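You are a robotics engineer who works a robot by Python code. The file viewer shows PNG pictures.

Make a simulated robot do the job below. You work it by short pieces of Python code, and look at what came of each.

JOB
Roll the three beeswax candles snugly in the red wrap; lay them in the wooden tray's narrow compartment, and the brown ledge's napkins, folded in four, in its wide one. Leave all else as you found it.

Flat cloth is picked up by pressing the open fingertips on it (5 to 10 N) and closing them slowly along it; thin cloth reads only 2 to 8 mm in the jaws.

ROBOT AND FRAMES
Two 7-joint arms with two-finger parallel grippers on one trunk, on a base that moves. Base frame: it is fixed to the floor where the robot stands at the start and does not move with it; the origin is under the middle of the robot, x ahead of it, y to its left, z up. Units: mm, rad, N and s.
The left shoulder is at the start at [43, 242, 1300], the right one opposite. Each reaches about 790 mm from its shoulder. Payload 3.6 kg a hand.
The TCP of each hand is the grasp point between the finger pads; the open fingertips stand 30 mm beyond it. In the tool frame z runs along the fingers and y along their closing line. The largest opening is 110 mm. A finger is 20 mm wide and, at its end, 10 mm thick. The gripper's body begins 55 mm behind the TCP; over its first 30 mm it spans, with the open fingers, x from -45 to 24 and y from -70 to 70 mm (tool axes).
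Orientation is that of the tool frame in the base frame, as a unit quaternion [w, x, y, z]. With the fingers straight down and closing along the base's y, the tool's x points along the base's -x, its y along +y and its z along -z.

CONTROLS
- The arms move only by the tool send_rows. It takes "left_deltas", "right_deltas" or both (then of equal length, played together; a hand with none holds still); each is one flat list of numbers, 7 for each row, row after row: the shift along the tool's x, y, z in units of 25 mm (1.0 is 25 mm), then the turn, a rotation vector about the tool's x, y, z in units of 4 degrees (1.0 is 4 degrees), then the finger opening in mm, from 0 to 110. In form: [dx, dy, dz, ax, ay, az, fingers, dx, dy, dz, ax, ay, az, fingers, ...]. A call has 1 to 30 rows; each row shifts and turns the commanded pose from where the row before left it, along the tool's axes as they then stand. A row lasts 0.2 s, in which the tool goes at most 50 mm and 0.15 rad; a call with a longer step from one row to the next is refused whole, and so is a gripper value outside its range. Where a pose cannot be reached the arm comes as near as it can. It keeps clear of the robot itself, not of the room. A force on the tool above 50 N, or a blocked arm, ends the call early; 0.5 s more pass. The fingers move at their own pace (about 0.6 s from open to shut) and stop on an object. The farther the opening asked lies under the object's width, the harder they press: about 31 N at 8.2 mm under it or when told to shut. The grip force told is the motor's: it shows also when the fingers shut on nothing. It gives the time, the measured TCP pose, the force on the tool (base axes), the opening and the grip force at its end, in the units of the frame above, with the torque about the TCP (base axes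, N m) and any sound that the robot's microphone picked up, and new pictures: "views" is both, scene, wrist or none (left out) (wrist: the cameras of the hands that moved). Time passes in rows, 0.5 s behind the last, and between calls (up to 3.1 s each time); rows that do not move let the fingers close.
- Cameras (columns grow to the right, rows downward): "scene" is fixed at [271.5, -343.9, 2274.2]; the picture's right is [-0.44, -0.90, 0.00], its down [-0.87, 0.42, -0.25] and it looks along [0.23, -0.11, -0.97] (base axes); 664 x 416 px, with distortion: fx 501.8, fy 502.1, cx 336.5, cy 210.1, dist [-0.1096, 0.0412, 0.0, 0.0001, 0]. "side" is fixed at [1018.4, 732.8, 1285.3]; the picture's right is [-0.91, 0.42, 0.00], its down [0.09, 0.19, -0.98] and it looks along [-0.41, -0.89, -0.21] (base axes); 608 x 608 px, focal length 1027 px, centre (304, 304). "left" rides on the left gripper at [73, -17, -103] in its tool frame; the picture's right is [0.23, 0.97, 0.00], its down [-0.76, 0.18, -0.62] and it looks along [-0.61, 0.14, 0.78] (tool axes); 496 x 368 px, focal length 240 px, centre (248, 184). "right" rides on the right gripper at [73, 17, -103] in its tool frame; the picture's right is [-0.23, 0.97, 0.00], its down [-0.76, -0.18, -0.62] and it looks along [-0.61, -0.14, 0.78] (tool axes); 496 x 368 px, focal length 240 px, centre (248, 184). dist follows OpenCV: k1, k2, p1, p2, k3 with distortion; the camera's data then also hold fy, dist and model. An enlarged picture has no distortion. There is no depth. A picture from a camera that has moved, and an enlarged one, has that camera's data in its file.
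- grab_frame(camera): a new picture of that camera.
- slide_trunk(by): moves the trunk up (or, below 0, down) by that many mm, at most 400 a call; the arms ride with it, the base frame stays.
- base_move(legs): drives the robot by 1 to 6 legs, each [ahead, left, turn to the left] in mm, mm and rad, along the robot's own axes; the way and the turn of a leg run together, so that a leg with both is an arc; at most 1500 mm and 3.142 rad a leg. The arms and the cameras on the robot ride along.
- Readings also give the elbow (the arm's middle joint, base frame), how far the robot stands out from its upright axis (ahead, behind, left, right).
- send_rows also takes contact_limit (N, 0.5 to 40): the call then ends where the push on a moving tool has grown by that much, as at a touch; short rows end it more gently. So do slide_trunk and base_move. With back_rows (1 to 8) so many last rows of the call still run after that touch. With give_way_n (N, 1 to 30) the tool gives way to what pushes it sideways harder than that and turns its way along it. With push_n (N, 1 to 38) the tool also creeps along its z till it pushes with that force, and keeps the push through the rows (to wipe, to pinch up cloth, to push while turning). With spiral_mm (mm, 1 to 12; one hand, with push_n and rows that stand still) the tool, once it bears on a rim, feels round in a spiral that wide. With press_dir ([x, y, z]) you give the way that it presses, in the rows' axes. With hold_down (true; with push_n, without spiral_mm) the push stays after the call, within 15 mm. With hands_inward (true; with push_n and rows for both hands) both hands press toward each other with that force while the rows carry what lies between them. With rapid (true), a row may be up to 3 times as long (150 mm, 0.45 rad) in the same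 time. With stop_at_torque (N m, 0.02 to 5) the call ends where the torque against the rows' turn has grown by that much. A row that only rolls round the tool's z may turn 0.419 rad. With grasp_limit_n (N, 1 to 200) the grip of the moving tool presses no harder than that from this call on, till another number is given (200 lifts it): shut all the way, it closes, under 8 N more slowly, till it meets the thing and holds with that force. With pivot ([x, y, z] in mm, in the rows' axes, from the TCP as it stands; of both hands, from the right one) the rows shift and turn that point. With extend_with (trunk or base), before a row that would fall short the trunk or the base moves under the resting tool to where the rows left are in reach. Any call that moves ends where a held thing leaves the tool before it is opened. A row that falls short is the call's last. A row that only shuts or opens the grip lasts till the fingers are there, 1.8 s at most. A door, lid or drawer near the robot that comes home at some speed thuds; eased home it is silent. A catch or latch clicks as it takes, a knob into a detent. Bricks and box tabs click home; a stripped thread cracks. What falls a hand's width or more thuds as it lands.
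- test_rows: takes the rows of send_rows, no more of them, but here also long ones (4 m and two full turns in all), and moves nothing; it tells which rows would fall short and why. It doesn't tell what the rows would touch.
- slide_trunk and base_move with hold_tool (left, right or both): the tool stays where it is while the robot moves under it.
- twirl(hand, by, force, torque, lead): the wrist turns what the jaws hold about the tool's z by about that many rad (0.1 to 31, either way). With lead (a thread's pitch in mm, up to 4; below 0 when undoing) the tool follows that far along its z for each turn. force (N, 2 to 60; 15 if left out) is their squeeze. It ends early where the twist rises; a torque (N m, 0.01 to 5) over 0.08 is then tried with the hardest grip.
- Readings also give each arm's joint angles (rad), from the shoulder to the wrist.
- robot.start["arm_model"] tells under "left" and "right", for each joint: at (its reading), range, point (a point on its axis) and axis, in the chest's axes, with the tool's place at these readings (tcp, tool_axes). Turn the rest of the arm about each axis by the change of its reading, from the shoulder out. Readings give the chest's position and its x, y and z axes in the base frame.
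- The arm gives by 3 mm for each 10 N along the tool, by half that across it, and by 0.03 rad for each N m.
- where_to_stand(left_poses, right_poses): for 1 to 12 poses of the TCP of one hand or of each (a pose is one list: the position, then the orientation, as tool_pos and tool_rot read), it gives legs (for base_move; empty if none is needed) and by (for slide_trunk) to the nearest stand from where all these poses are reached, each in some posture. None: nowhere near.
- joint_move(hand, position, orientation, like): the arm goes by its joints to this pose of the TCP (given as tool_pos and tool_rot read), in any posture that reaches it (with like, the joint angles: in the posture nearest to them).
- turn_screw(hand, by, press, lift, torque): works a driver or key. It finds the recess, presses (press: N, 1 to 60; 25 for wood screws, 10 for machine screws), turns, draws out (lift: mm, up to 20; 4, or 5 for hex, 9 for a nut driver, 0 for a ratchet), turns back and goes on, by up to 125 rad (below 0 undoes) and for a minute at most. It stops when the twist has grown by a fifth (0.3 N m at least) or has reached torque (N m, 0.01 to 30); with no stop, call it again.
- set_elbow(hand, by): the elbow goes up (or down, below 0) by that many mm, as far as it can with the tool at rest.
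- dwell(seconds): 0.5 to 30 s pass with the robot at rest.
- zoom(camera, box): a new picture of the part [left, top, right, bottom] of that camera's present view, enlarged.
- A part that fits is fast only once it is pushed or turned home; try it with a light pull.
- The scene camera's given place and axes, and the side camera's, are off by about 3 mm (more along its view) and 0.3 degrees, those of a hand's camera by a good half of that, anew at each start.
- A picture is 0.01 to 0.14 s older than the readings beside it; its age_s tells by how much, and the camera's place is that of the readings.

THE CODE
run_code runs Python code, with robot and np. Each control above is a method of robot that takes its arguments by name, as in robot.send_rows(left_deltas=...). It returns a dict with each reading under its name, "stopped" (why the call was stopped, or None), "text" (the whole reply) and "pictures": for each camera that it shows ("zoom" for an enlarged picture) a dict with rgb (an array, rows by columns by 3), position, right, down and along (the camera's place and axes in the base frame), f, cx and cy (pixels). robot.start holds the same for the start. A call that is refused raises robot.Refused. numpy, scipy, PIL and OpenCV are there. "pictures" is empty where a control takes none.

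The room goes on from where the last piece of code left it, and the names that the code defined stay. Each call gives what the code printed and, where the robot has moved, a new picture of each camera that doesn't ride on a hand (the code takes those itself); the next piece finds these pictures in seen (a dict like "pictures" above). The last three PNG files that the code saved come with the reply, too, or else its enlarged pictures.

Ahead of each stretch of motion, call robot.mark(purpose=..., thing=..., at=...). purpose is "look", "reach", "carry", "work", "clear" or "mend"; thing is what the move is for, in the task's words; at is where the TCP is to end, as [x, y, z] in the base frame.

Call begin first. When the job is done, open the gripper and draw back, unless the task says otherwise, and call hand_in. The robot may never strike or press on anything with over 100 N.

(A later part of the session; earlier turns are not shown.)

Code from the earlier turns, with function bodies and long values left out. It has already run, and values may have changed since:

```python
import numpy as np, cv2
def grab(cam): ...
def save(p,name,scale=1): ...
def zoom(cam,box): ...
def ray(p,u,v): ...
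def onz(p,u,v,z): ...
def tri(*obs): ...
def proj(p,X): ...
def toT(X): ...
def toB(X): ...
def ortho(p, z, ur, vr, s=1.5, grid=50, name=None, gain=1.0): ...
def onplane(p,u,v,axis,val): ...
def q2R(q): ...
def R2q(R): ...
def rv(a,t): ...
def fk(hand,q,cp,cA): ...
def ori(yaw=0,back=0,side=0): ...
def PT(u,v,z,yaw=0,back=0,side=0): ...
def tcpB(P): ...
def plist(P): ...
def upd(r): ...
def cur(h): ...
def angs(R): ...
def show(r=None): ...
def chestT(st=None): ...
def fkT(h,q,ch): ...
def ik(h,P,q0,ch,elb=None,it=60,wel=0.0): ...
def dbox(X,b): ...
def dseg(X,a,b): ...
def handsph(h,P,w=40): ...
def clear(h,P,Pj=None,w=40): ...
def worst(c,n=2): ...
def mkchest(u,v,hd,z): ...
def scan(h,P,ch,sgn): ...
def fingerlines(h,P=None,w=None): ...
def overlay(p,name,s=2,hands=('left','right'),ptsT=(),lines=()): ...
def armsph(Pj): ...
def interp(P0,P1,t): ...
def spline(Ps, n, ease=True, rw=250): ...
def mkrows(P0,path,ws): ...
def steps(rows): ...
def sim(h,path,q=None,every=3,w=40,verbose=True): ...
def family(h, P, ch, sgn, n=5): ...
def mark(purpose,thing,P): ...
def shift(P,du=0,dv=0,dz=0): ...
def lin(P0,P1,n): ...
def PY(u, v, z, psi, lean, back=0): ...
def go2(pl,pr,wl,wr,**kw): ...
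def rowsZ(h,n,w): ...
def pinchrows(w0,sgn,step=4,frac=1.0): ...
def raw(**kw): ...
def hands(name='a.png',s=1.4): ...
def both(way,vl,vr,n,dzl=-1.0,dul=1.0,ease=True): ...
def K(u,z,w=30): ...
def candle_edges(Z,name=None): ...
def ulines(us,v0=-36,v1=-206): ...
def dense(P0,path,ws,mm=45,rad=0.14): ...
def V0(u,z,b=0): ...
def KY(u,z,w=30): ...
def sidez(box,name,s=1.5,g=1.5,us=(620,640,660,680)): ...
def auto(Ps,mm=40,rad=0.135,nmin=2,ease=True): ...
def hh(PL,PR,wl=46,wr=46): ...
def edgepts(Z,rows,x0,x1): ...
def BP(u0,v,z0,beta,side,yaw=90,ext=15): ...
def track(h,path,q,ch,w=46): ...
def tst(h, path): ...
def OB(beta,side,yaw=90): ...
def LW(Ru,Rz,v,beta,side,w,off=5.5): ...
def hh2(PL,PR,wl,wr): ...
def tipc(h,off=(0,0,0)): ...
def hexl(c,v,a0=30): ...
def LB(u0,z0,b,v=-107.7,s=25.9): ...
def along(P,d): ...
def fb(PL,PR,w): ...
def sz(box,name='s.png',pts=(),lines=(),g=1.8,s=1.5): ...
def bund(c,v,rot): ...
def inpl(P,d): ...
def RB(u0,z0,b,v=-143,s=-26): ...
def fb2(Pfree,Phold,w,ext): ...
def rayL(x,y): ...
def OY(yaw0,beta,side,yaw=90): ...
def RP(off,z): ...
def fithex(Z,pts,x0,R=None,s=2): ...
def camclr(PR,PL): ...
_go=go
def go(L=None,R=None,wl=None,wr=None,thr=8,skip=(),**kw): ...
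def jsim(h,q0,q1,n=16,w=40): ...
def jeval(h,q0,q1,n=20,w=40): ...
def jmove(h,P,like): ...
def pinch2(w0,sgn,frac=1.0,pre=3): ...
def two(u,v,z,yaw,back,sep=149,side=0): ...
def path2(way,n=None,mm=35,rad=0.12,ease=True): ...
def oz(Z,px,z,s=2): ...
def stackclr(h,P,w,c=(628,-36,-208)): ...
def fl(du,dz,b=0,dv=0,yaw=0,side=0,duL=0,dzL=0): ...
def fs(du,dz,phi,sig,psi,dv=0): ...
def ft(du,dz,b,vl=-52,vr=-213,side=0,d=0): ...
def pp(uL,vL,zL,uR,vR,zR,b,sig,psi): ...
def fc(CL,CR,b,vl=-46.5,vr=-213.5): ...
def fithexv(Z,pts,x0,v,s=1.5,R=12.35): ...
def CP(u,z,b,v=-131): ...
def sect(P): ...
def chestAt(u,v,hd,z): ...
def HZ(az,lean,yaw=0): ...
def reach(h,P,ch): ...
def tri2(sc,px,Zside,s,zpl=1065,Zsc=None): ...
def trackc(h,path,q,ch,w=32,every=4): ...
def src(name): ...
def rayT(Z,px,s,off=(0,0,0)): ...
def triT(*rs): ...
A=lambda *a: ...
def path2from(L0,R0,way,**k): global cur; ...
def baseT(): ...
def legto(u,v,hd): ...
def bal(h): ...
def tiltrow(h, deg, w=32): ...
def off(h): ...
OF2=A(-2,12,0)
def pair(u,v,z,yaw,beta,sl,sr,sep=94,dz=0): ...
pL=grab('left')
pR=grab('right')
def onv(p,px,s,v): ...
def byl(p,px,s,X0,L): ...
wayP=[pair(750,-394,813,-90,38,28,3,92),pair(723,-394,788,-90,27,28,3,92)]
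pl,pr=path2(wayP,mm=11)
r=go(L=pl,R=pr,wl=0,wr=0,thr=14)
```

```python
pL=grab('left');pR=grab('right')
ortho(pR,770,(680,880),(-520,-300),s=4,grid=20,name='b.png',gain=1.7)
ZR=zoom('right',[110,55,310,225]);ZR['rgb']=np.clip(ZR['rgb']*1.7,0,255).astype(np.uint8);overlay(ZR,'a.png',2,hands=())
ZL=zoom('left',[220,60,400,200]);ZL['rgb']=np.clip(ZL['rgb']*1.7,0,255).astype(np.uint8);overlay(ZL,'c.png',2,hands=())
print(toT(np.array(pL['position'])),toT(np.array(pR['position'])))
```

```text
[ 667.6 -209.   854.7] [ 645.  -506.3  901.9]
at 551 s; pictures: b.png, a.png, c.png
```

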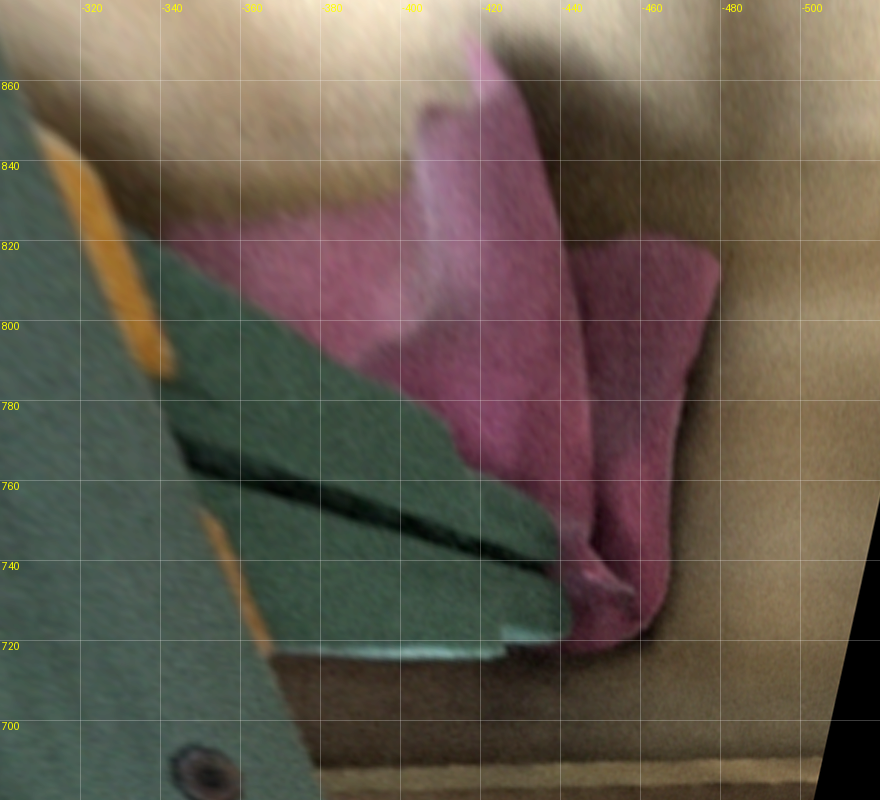

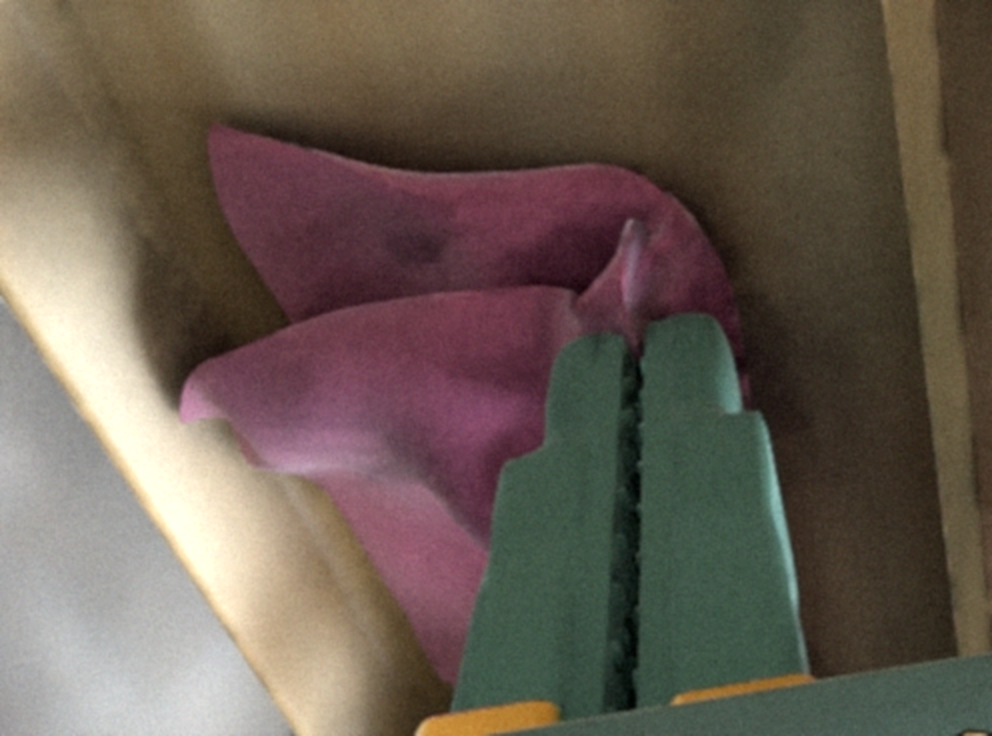

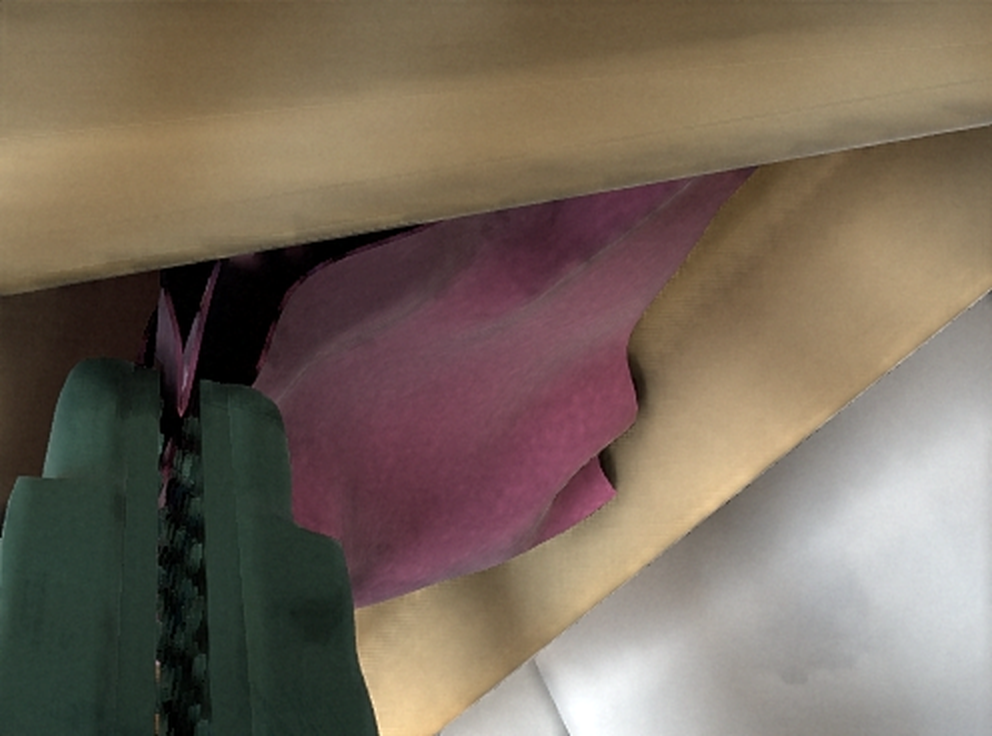

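```python
PL0=cur('left');PR0=cur('right')
PL1=(A(700,-312,830),OB(30,28,-90));PL2=(A(665,-290,872),OB(36,26,-90))
mark('clear','pink napkin',PL2)
pl=[PL0,PL0]+spline([PL0,PL1,PL2],6)
r=go(L=pl,wl=[14,14]+[14,14,16,20,24,24],thr=14)
PR1=(A(722,-548,786),OB(27,20,90))
pr=spline([PR0,PR1],12)
sim('right',pr,every=50,w=3)
mark('carry','folded pink napkin to the wide compartment',PR1)
r=go(R=pr,wr=0,thr=12)
pL=grab('left');pR=grab('right')
save(np.clip(np.hstack([pL['rgb'],pR['rgb']])*1.4,0,255).astype(np.uint8),'a.png',1.6)
ortho(pL,770,(680,880),(-620,-300),s=3,grid=20,name='b.png',gain=1.7)
ortho(pR,770,(680,880),(-620,-380),s=3,grid=20,name='c.png',gain=1.7)
```

```text
NOT SENT, clearance left {'ledge': (12, 'a9', 6)}
0 [ 724. -445.  788.] e0 elb [ 350. -479. 1064.] [1.13, 0.67, -1.34, 1.31, 1.22, -1.05, -0.9] [('roll', (23, 'h23')), ('ledge', (30, 'h0'))]
11 [ 722. -548.  786.] e0 elb [ 355. -477. 1067.] [1.16, 0.66, -1.37, 1.14, 1.0, -1.05, -0.83] [('roll', (13, 'h23')), ('tray', (25, 'h23'))]
right min [('roll', (13, 'h23', 11)), ('tray', (25, 'h23', 11)), ('ledge', (30, 'h0', 0)), ('wallR', (37, 'h3', 11))]
stopped: stopped in row 6 (left hand): the held thing left the tool; the commanded pose is now the measured one t 552.2
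l tip [ 720.8 -336.4  788. ] yaw/back/side [-103.3   23.3   30.7] w 0.0 gf 24.0 F [-0.3 -0.3  0. ] elb [ 594.   39. 1056.] q [1.22, -0.18, -1.66, 0.9, 0.88, -0.94, 0.37]
r tip [ 722.7 -492.2  787.5] yaw/back/side [84.3 26.8 12.6] w 1.5 gf 30.3 F [0.8 0.5 0.4] elb [ 348. -480. 1066.] q [1.14, 0.68, -1.35, 1.26, 1.11, -1.06, -0.85]
["right joints allow a turn about the tool's z of: [5.061, -2.269]", 'stopped in row 6 (left hand): the held thing left the tool; the commanded pose is now the measured one']
right err [ 0.7 55.8  1.5] [('roll', (20, 'h23')), ('ledge', (32, 'h0')), ('tray', (32, 'h23'))]
at 552 s; pictures: scene, side, a.png, b.png, c.png
```

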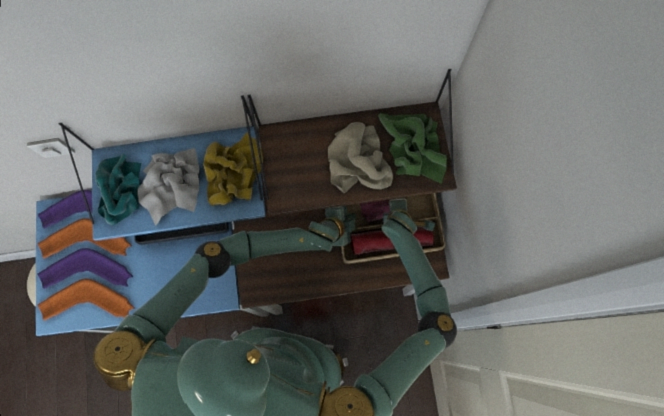

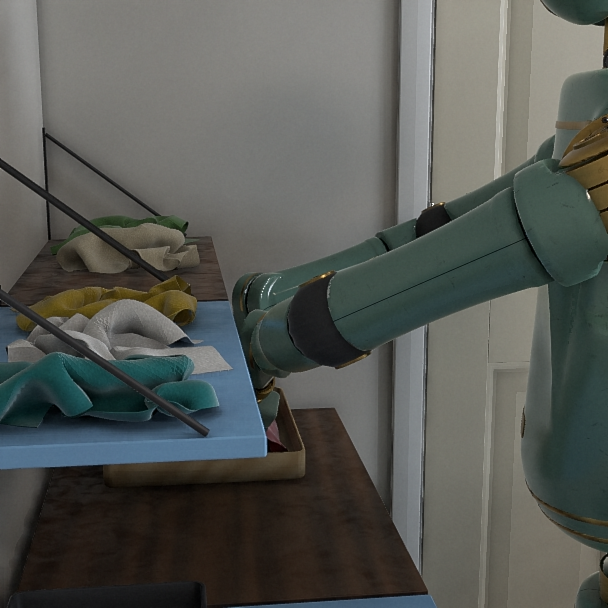

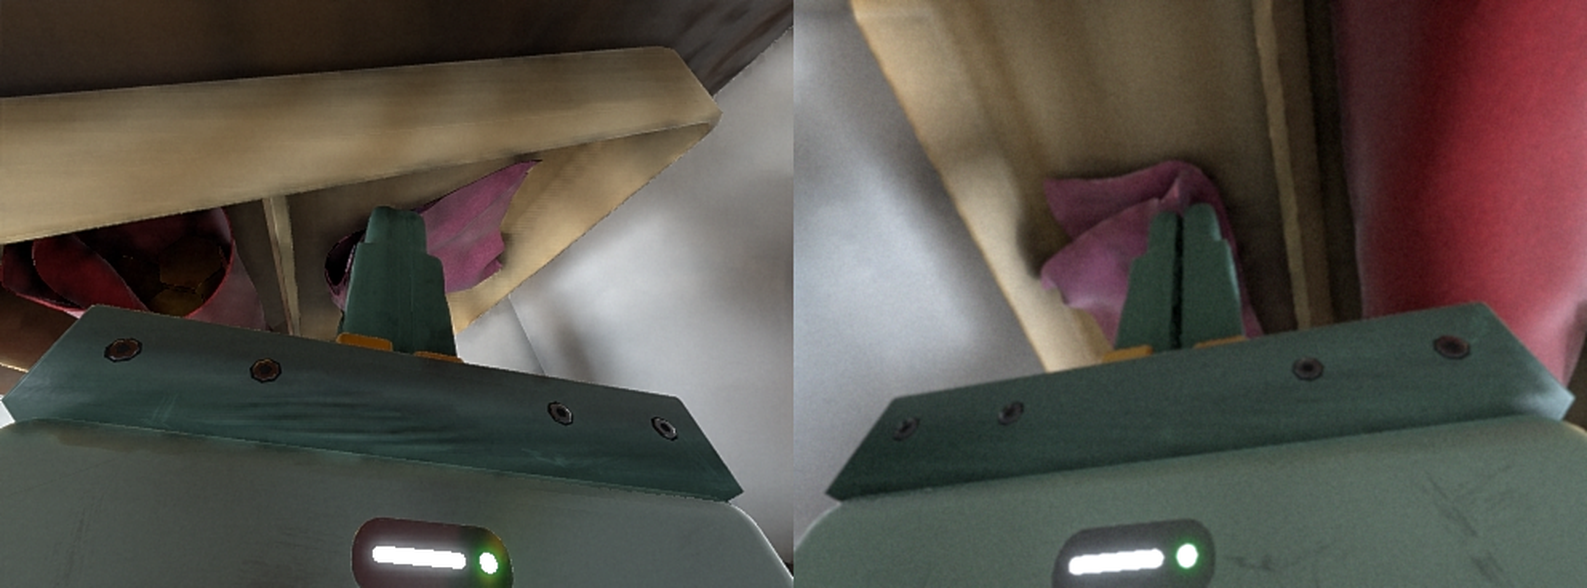

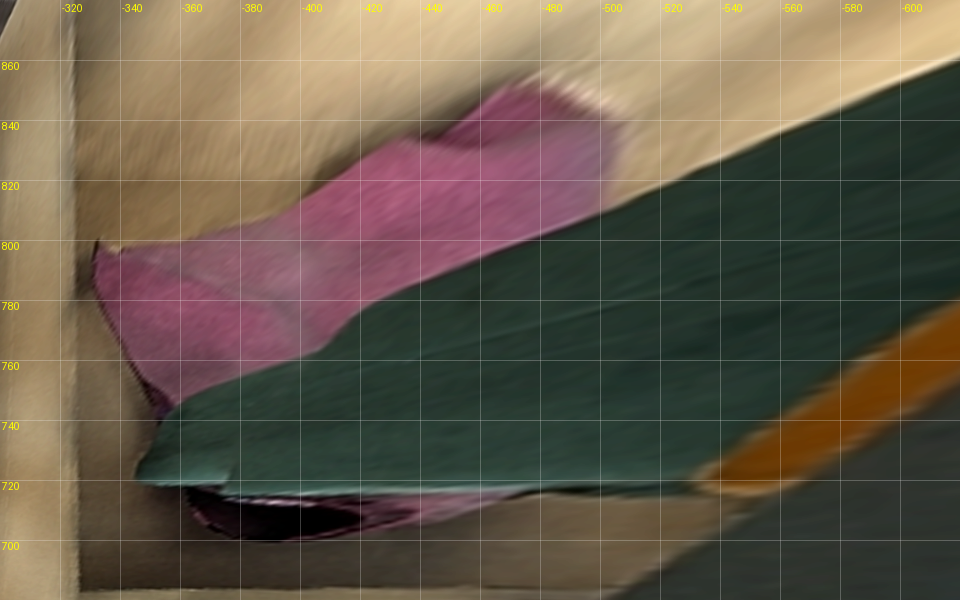

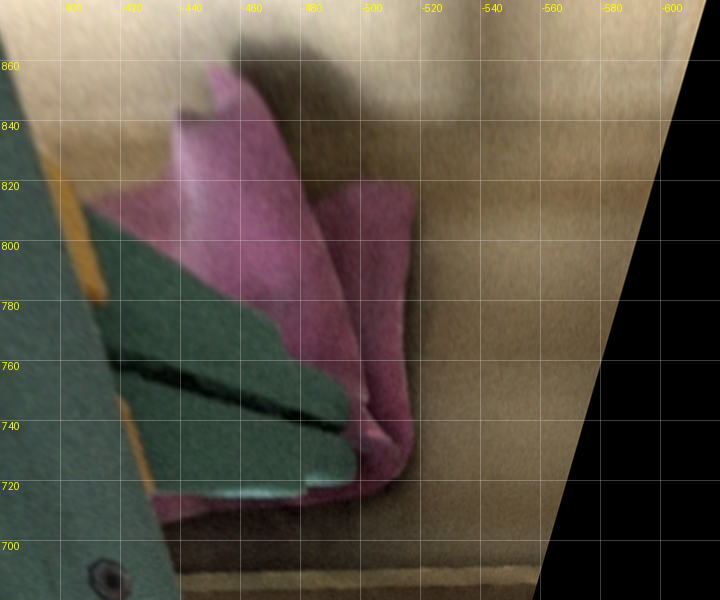

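```python
PL0=cur('left')
PL1=(A(702,-316,826),OB(30,28,-90));PL2=(A(680,-305,872),OB(36,22,-90))
mark('clear','pink napkin',PL2)
r=robot.set_elbow(hand='left',by=-45);show(r)
pl=spline([cur('left'),PL1,PL2],6)
sim('left',pl,every=50,w=24)
r=go(L=pl,wl=[14,16,20,24,24,24],thr=18)
if r is not None:
    pL=grab('left');pR=grab('right')
    ZL=zoom('left',[150,0,400,190]);ZL['rgb']=np.clip(ZL['rgb']*1.6,0,255).astype(np.uint8);overlay(ZL,'a.png',2,hands=())
    ZR=zoom('right',[120,70,320,230]);ZR['rgb']=np.clip(ZR['rgb']*1.7,0,255).astype(np.uint8);overlay(ZR,'c.png',2,hands=())
    ortho(pL,770,(680,880),(-560,-290),s=3.4,grid=20,name='b.png',gain=1.7)
```

```text
stopped: None t 553.4
l tip [ 720.8 -335.7  788.4] yaw/back/side [-103.3   23.2   30.6] w 0.0 gf 24.1 F [-0.1 -0.3  0.1] elb [ 562.   44. 1012.] q [0.99, -0.21, -1.22, 0.9, 0.63, -1.08, 0.13]
r tip [ 722.6 -492.   787.8] yaw/back/side [84.3 26.8 12.8] w 1.5 gf 30.9 F [0.1 0.6 0.1] elb [ 348. -480. 1066.] q [1.14, 0.68, -1.35, 1.26, 1.11, -1.06, -0.85]
0 [ 716. -330.  797.] e0 elb [ 565.   54. 1007.] [0.98, -0.17, -1.22, 0.99, 0.62, -1.14, 0.18] [('ledge', (35, 'h0')), ('tray', (38, 'h9'))]
5 [ 680. -305.  872.] e0 elb [560.  64. 994.] [0.93, -0.15, -1.19, 1.38, 0.59, -1.69, 0.43] [('ledge', (36, 'h24')), ('roll', (102, 'h7'))]
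left min [('ledge', (35, 'h0', 0)), ('tray', (38, 'h9', 0)), ('roll', (38, 'h7', 0)), ('table', (75, 'h9', 0))]
stopped: None t 555.7
l tip [ 678.9 -306.   871.5] yaw/back/side [-105.    33.1   26.6] w 24.0 gf 0.0 F [-0.2 -0.3  0.2] elb [556.  63. 991.] q [0.91, -0.16, -1.18, 1.38, 0.57, -1.7, 0.42]
r tip [ 722.6 -492.   787.4] yaw/back/side [84.3 26.8 12.8] w 1.5 gf 30.8 F [0.4 0.3 0.2] elb [ 348. -480. 1066.] q [1.14, 0.68, -1.35, 1.26, 1.11, -1.07, -0.85]
["left joints allow a turn about the tool's z of: [4.189, -0.873]"]
left err [-1.1 -1.  -0.5] [('ledge', (38, 'h24')), ('roll', (102, 'h7')), ('tray', (103, 'h9'))]
at 556 s; pictures: scene, side, a.png, c.png, b.png
```

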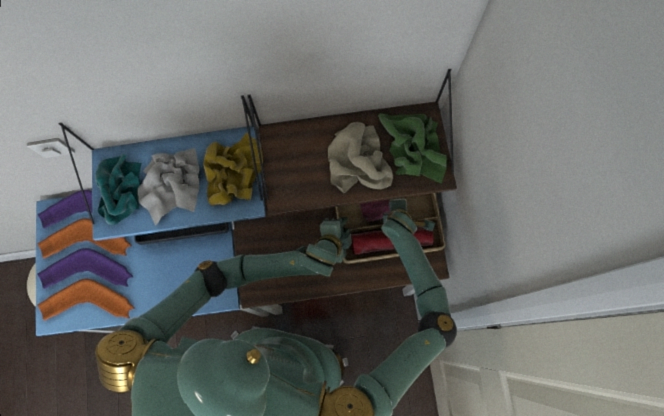

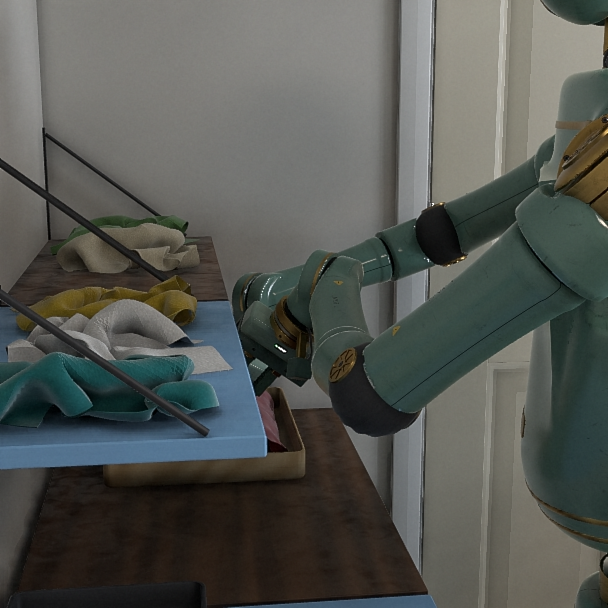

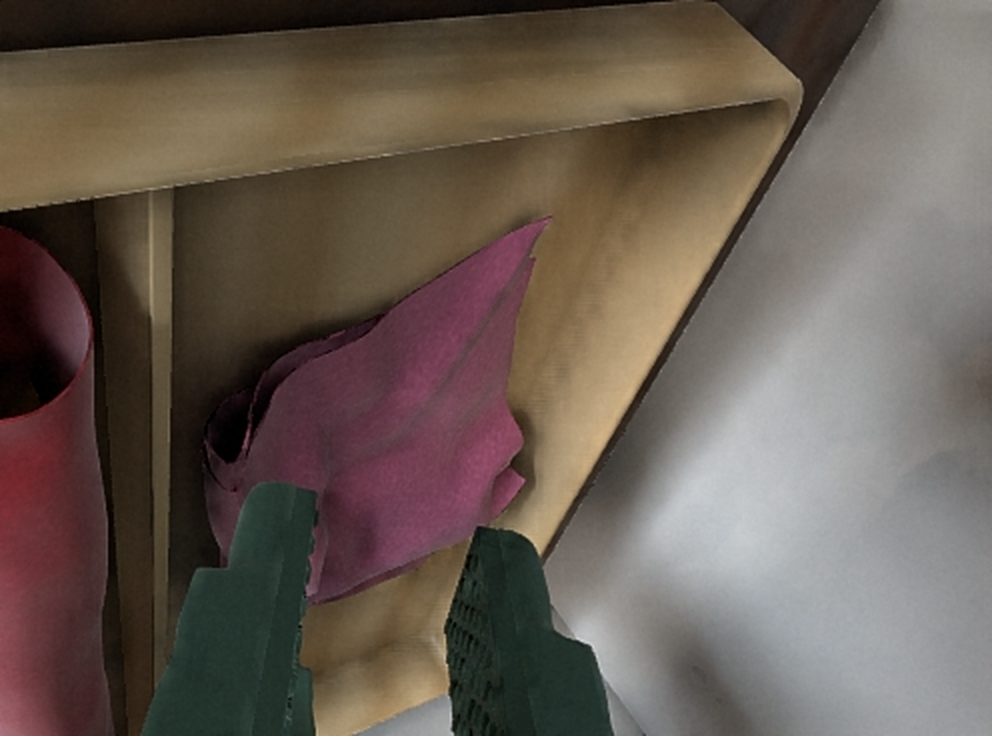

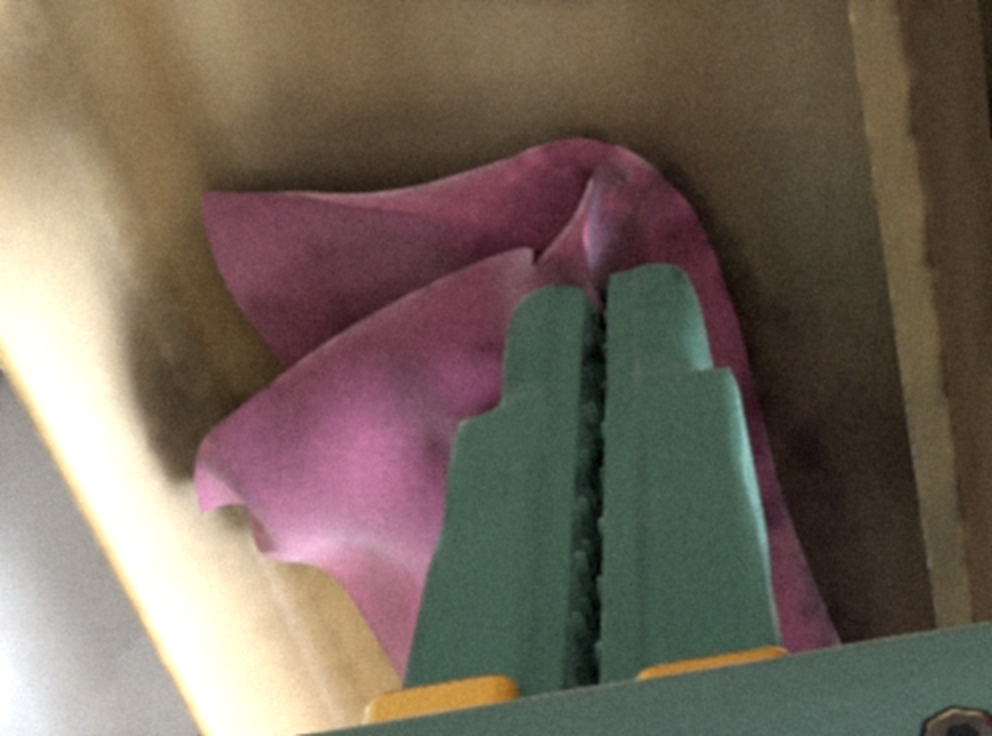

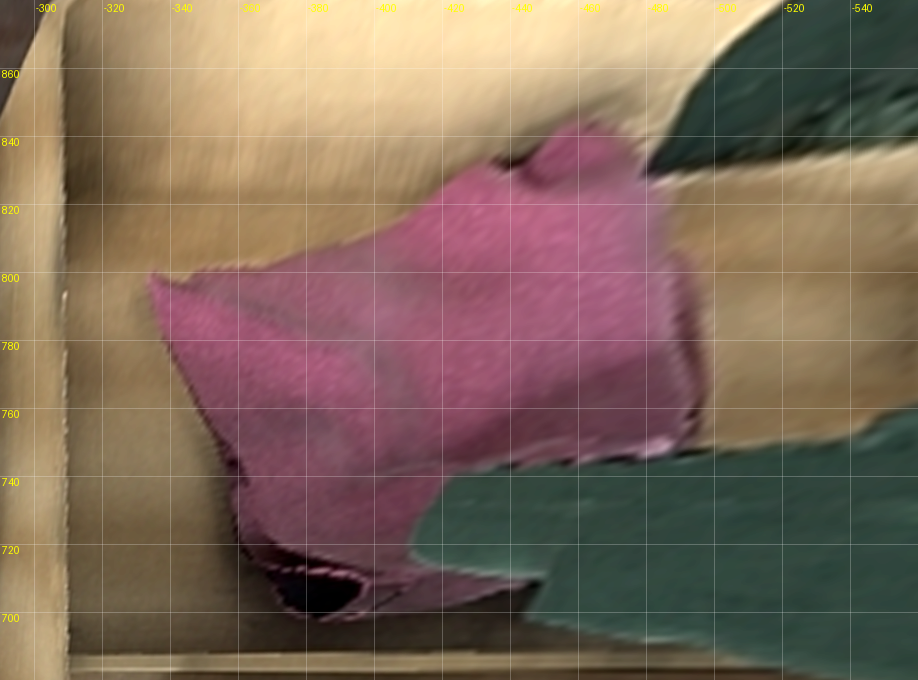

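```python
PR0=cur('right')
PR1=(A(712,-492,812),OB(29,12,95));PR2=(A(712,-492,850),OB(42,8,112))
mark('clear','pink napkin',PR2)
pr=[PR0,PR0]+spline([PR0,PR1,PR2],7)
sim('right',pr,every=50,w=24)
r=go(R=pr,wr=[14,14,14,14,18,22,26,30,30],thr=15)
if r is not None:
    pL=grab('left');pR=grab('right')
    ZL=zoom('left',[150,0,400,190]);ZL['rgb']=np.clip(ZL['rgb']*1.6,0,255).astype(np.uint8);overlay(ZL,'a.png',2,hands=())
    ZR=zoom('right',[100,10,340,200]);ZR['rgb']=np.clip(ZR['rgb']*1.6,0,255).astype(np.uint8);overlay(ZR,'c.png',2,hands=())
    ortho(pR,772,(680,880),(-570,-300),s=3.4,grid=20,name='b.png',gain=1.7)
```

```text
0 [ 723. -492.  787.] e0 elb [ 349. -480. 1065.] [1.14, 0.68, -1.35, 1.26, 1.11, -1.06, -0.85] [('roll', (19, 'h23')), ('tray', (31, 'h23'))]
8 [ 712. -492.  850.] e0 elb [ 293. -517. 1089.] [1.13, 0.9, -1.35, 1.57, 0.93, -0.85, -1.1] [('ledge', (45, 'h10')), ('wallR', (59, 'h3'))]
right min [('roll', (19, 'h23', 0)), ('tray', (31, 'h23', 0)), ('ledge', (32, 'h0', 0)), ('wallR', (59, 'h3', 8))]
stopped: None t 558.3
l tip [ 679.1 -305.5  871.1] yaw/back/side [-105.    33.1   26.6] w 24.0 gf 0.2 F [-0.1 -0.3 -0.1] elb [556.  63. 991.] q [0.91, -0.16, -1.18, 1.38, 0.57, -1.7, 0.42]
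r tip [ 712.3 -492.6  850.1] yaw/back/side [105.1  41.4  10.3] w 30.0 gf 0.1 F [0.2 0.3 0.2] elb [ 292. -517. 1088.] q [1.13, 0.91, -1.34, 1.57, 0.94, -0.85, -1.12]
["right joints allow a turn about the tool's z of: [5.411, -2.793]"]
right err [ 0.3 -0.6  0.1] [('ledge', (44, 'h10')), ('wallR', (58, 'h3')), ('frame', (60, 'a10'))]
at 558 s; pictures: scene, side, a.png, c.png, b.png
```

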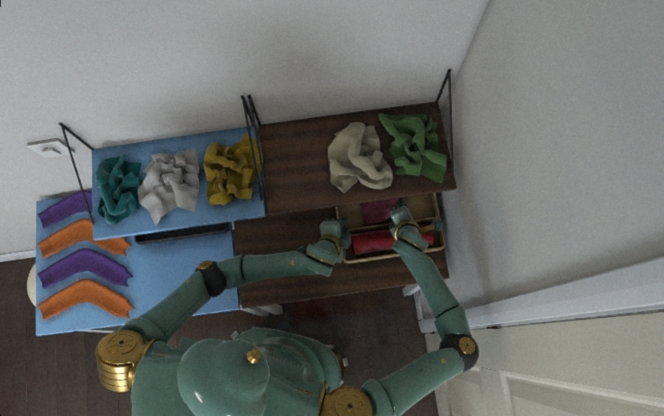

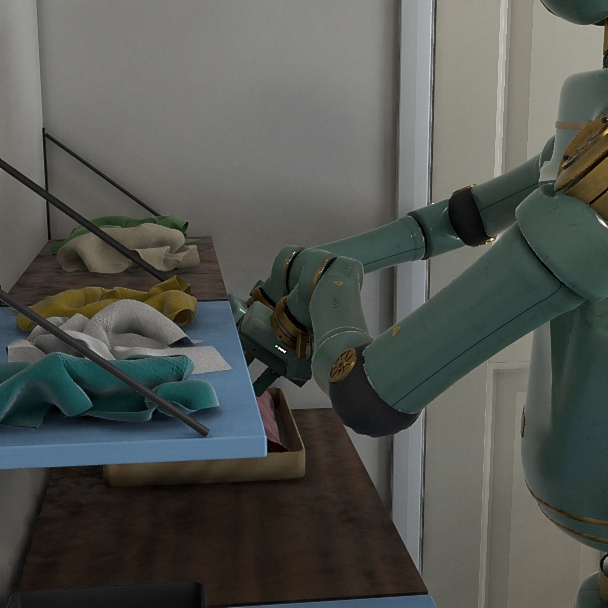

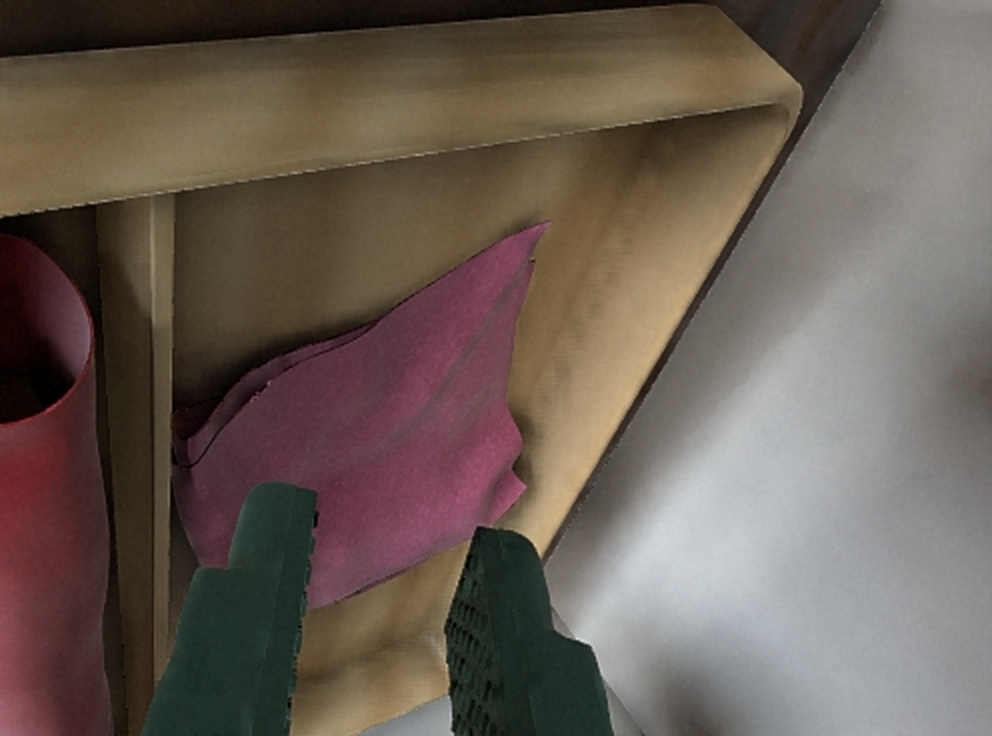

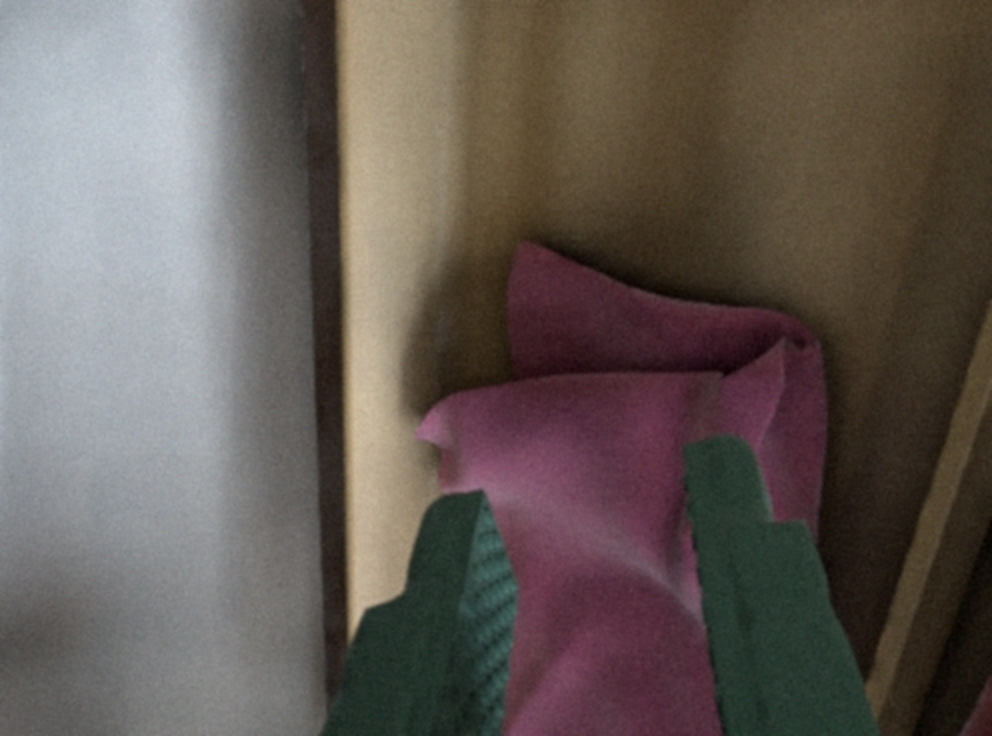

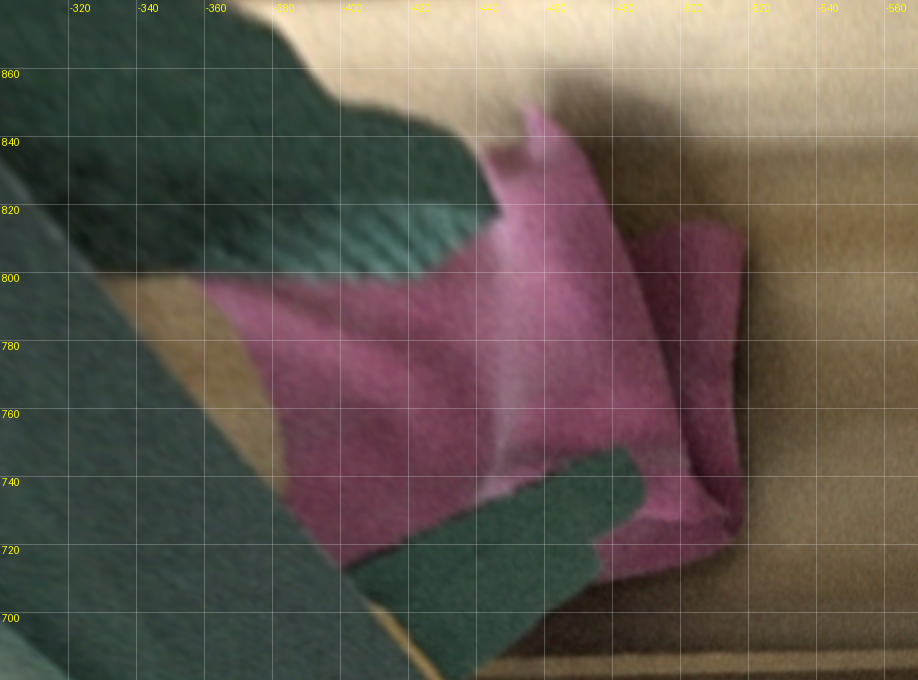

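```python
for nm,a,b in(('upper closed corner',(526,487),(418,433)),('notch',(521,440),(441,485))):
    print(nm,triT(rayT(ZL,a,2,-OF2),rayT(ZR,b,2)))
print('lower closed corner',oz(ZR,(522,242),770),oz(ZR,(522,242),778))
print('open corner',oz(ZL,(550,222),768)-OF2,oz(ZL,(533,260),768)-OF2,'fold left end',oz(ZL,(175,415),768)-OF2)
print('apex',oz(ZR,(785,342),785),oz(ZR,(820,345),772))
ortho(zoom('scene',[330,185,455,275]),775,(660,780),(-580,-300),s=3.4,grid=20,name='a.png',gain=1.7)
ortho(pL,770,(680,880),(-560,-290),s=3.4,grid=20,name='b.png',gain=1.7)
```

```text
upper closed corner (array([ 838.4, -459.8,  778.5]), [1.4, 1.4])
notch (array([ 835.7, -442.6,  769.3]), [2.1, 2.1])
lower closed corner [ 813.3 -518.1  770. ] [ 805.5 -519.4  778. ]
open corner [ 803.7 -347.9  768. ] [ 802.9 -359.8  768. ] fold left end [ 692.  -386.3  768. ]
apex [ 721.6 -515.9  785. ] [ 720.2 -515.   772. ]
at 558 s; pictures: a.png, b.png
```

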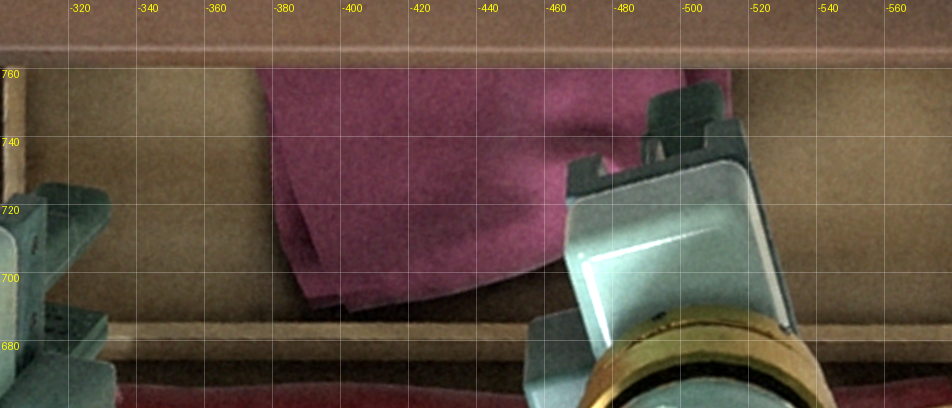

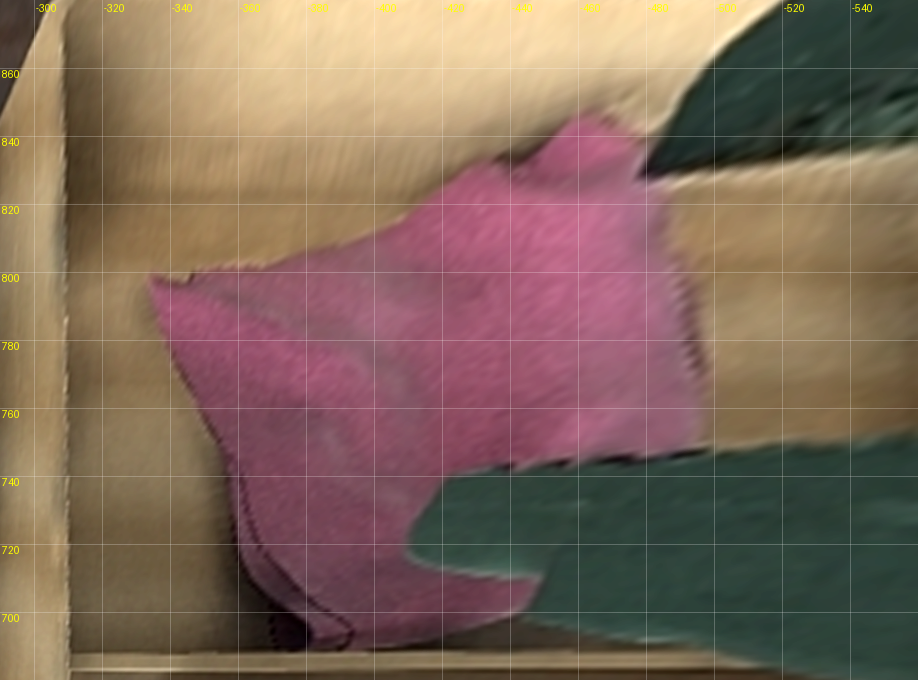

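```python
G=(A(831,-469,775),OY(6,45,0,180))
H=(A(818,-470,797),G[1])
pr=spline([cur('right'),(A(765,-480,838),OB(46,4,148)),H],12)
q=sim('right',pr,every=4,w=36)
sim('right',[G,shift(G,-8,-58,8)],q=q,every=1,w=36)
print(min(hh2(cur('left'),p,24,36)[0] for p in pr))
mark('mend','pink napkin, upper half out of line',G)
r=go(R=pr,wr=36,thr=12)
if r is not None:
    pL=grab('left');pR=grab('right')
    ZL=zoom('left',[150,0,400,190]);ZL['rgb']=np.clip(ZL['rgb']*1.6,0,255).astype(np.uint8);overlay(ZL,'a.png',2,hands=())
    save(np.clip(pR['rgb']*1.5,0,255).astype(np.uint8),'c.png',2)
    ortho(pR,772,(740,880),(-560,-380),s=5,grid=20,name='b.png',gain=1.7)
```

```text
0 [ 718. -491.  850.] e0 elb [ 297. -515. 1088.] [1.14, 0.89, -1.36, 1.55, 0.94, -0.83, -1.18] [('ledge', (44, 'h10')), ('wallR', (60, 'h3'))]
4 [ 755. -482.  842.] e0 elb [ 328. -504. 1091.] [1.22, 0.8, -1.48, 1.39, 0.94, -0.65, -1.67] [('ledge', (30, 'h3')), ('roll', (55, 'h23'))]
8 [ 797. -474.  817.] e0 elb [ 383. -476. 1104.] [1.37, 0.62, -1.77, 1.05, 1.41, -0.34, -2.62] [('ledge', (27, 'h0')), ('roll', (50, 'h5'))]
11 [ 818. -470.  797.] e26 elb [ 422. -449. 1126.] [1.51, 0.46, -2.22, 0.94, 1.45, -0.08, -2.69] [('ledge', (30, 'h0')), ('tray', (33, 'h5'))]
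right min [('ledge', (27, 'h0', 8)), ('tray', (33, 'h5', 11)), ('roll', (49, 'h5', 9)), ('wallR', (60, 'h3', 0))]
0 [ 831. -469.  775.] e36 elb [ 431. -430. 1106.] [1.44, 0.39, -2.22, 0.81, 1.45, -0.05, -2.69] [('tray', (11, 'h5')), ('roll', (47, 'h6'))]
1 [ 823. -527.  783.] e61 elb [ 429. -430. 1099.] [1.42, 0.39, -2.22, 0.69, 1.45, -0.05, -2.69] [('tray', (19, 'h5')), ('wallR', (30, 'h24'))]
right min [('tray', (11, 'h5', 0)), ('wallR', (30, 'h24', 1)), ('ledge', (42, 'h0', 1)), ('roll', (44, 'h6', 1))]
88
stopped: None t 562.4
l tip [ 679.2 -305.9  870.7] yaw/back/side [-104.9   33.    26.5] w 24.0 gf 0.0 F [-0.3 -0.2 -0.1] elb [556.  63. 991.] q [0.91, -0.16, -1.18, 1.38, 0.57, -1.69, 0.42]
r tip [ 818.  -470.   797.1] yaw/back/side [-171.7   44.7   -5.7] w 36.0 gf 0.1 F [0.2 0.2 0. ] elb [ 437. -433. 1126.] q [1.53, 0.38, -2.36, 0.78, -0.05, 0.21, -1.2]
["right joints allow a turn about the tool's z of: [4.538, -2.443]"]
right err [0.  0.  0.1] [('ledge', (30, 'h0')), ('tray', (33, 'h5')), ('roll', (50, 'h6'))]
at 562 s; pictures: scene, side, a.png, c.png, b.png
```

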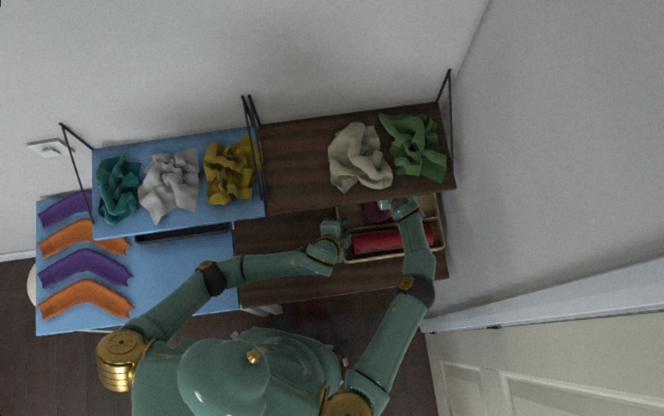

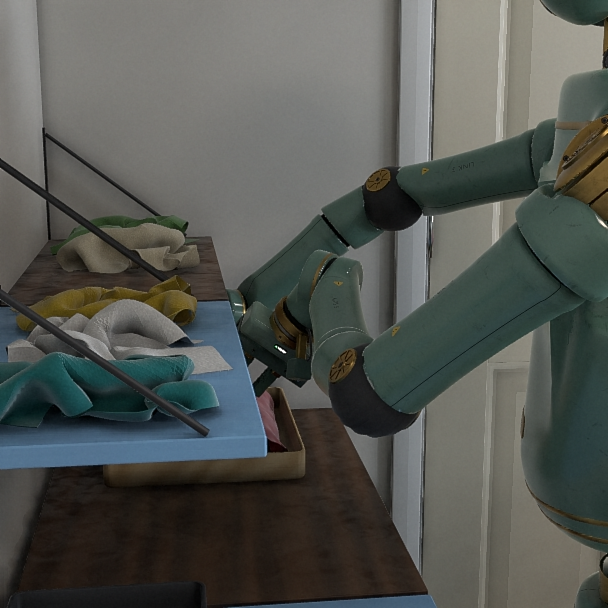

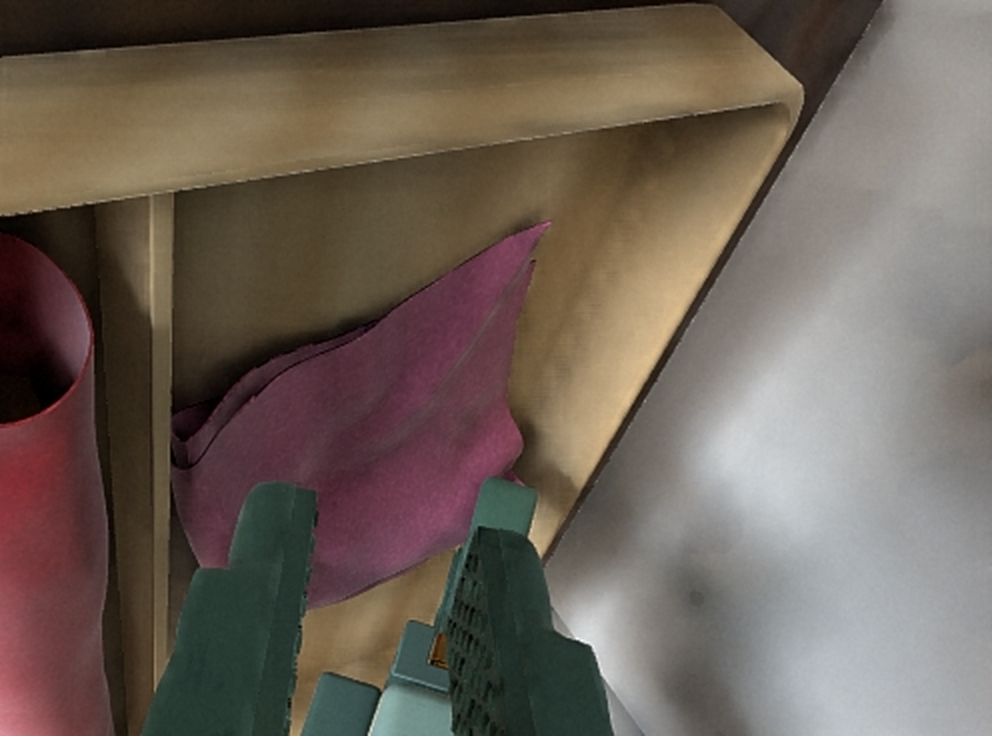

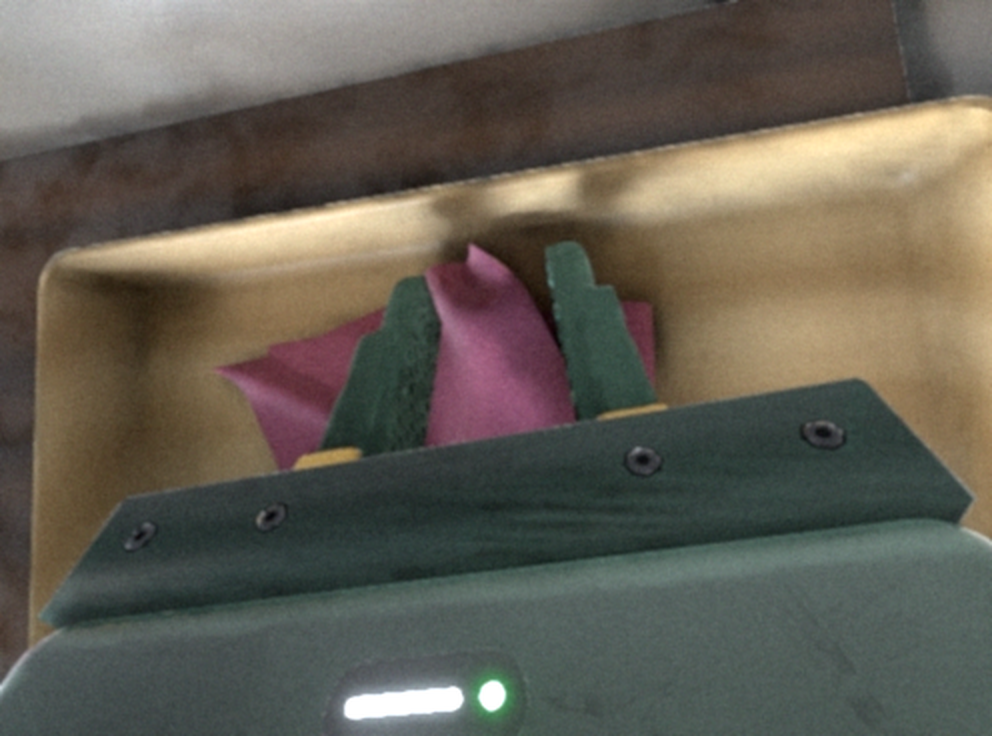

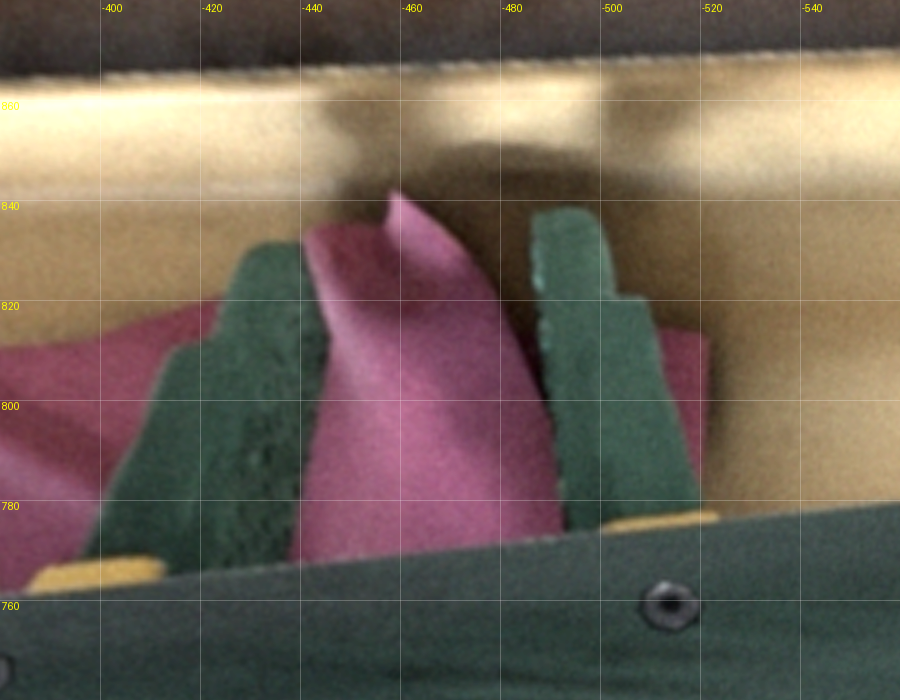

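```python
G=(A(829,-466,778),OY(6,45,1,180))
mark('mend','pink napkin, upper half out of line',G)
r=_go(R=lin(cur('right'),G,3),wr=36,contact_limit=4)
if r is not None:
    b=np.radians(45)
    r=raw(right_deltas=[0.,0,0,0,0,0,36.]*3+pinchrows(36,0,step=6)[:-1],push_n=4,press_dir=[float(-np.sin(b)),0,float(np.cos(b))])
    pL=grab('left');pR=grab('right')
    ZL=zoom('left',[150,0,400,190]);ZL['rgb']=np.clip(ZL['rgb']*1.6,0,255).astype(np.uint8);overlay(ZL,'a.png',2,hands=())
    save(np.clip(pR['rgb']*1.5,0,255).astype(np.uint8),'c.png',2)
```

```text
stopped: None t 563.7
l tip [ 679.  -305.8  870.8] yaw/back/side [-105.    33.2   26.5] w 24.0 gf 0.1 F [-0.2 -0.2 -0.1] elb [556.  63. 991.] q [0.91, -0.16, -1.18, 1.38, 0.57, -1.69, 0.42]
r tip [ 828.5 -465.8  779. ] yaw/back/side [-172.6   45.1   -4.6] w 36.0 gf 0.1 F [-0.4  0.2  1.5] elb [ 444. -411. 1099.] q [1.43, 0.31, -2.32, 0.6, -0.06, 0.27, -1.23]
["right joints allow a turn about the tool's z of: [4.538, -2.269]"]
right err [-0.5  0.2  1. ] [('tray', (14, 'h5')), ('ledge', (46, 'h0')), ('roll', (46, 'h6'))]
Traceback (most recent call last):
  File "code265", line 7, in <module>
    r=raw(right_deltas=[0.,0,0,0,0,0,36.]*3+pinchrows(36,0,step=6)[:-1],push_n=4,press_dir=[float(-np.sin(b)),0,float(np.cos(b))])
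  File "code33", line 8, in raw
    r=robot.send_rows(**kw);show(r)
Refused: deltas must hold 7 numbers for each row
at 564 s; pictures: scene, side
```

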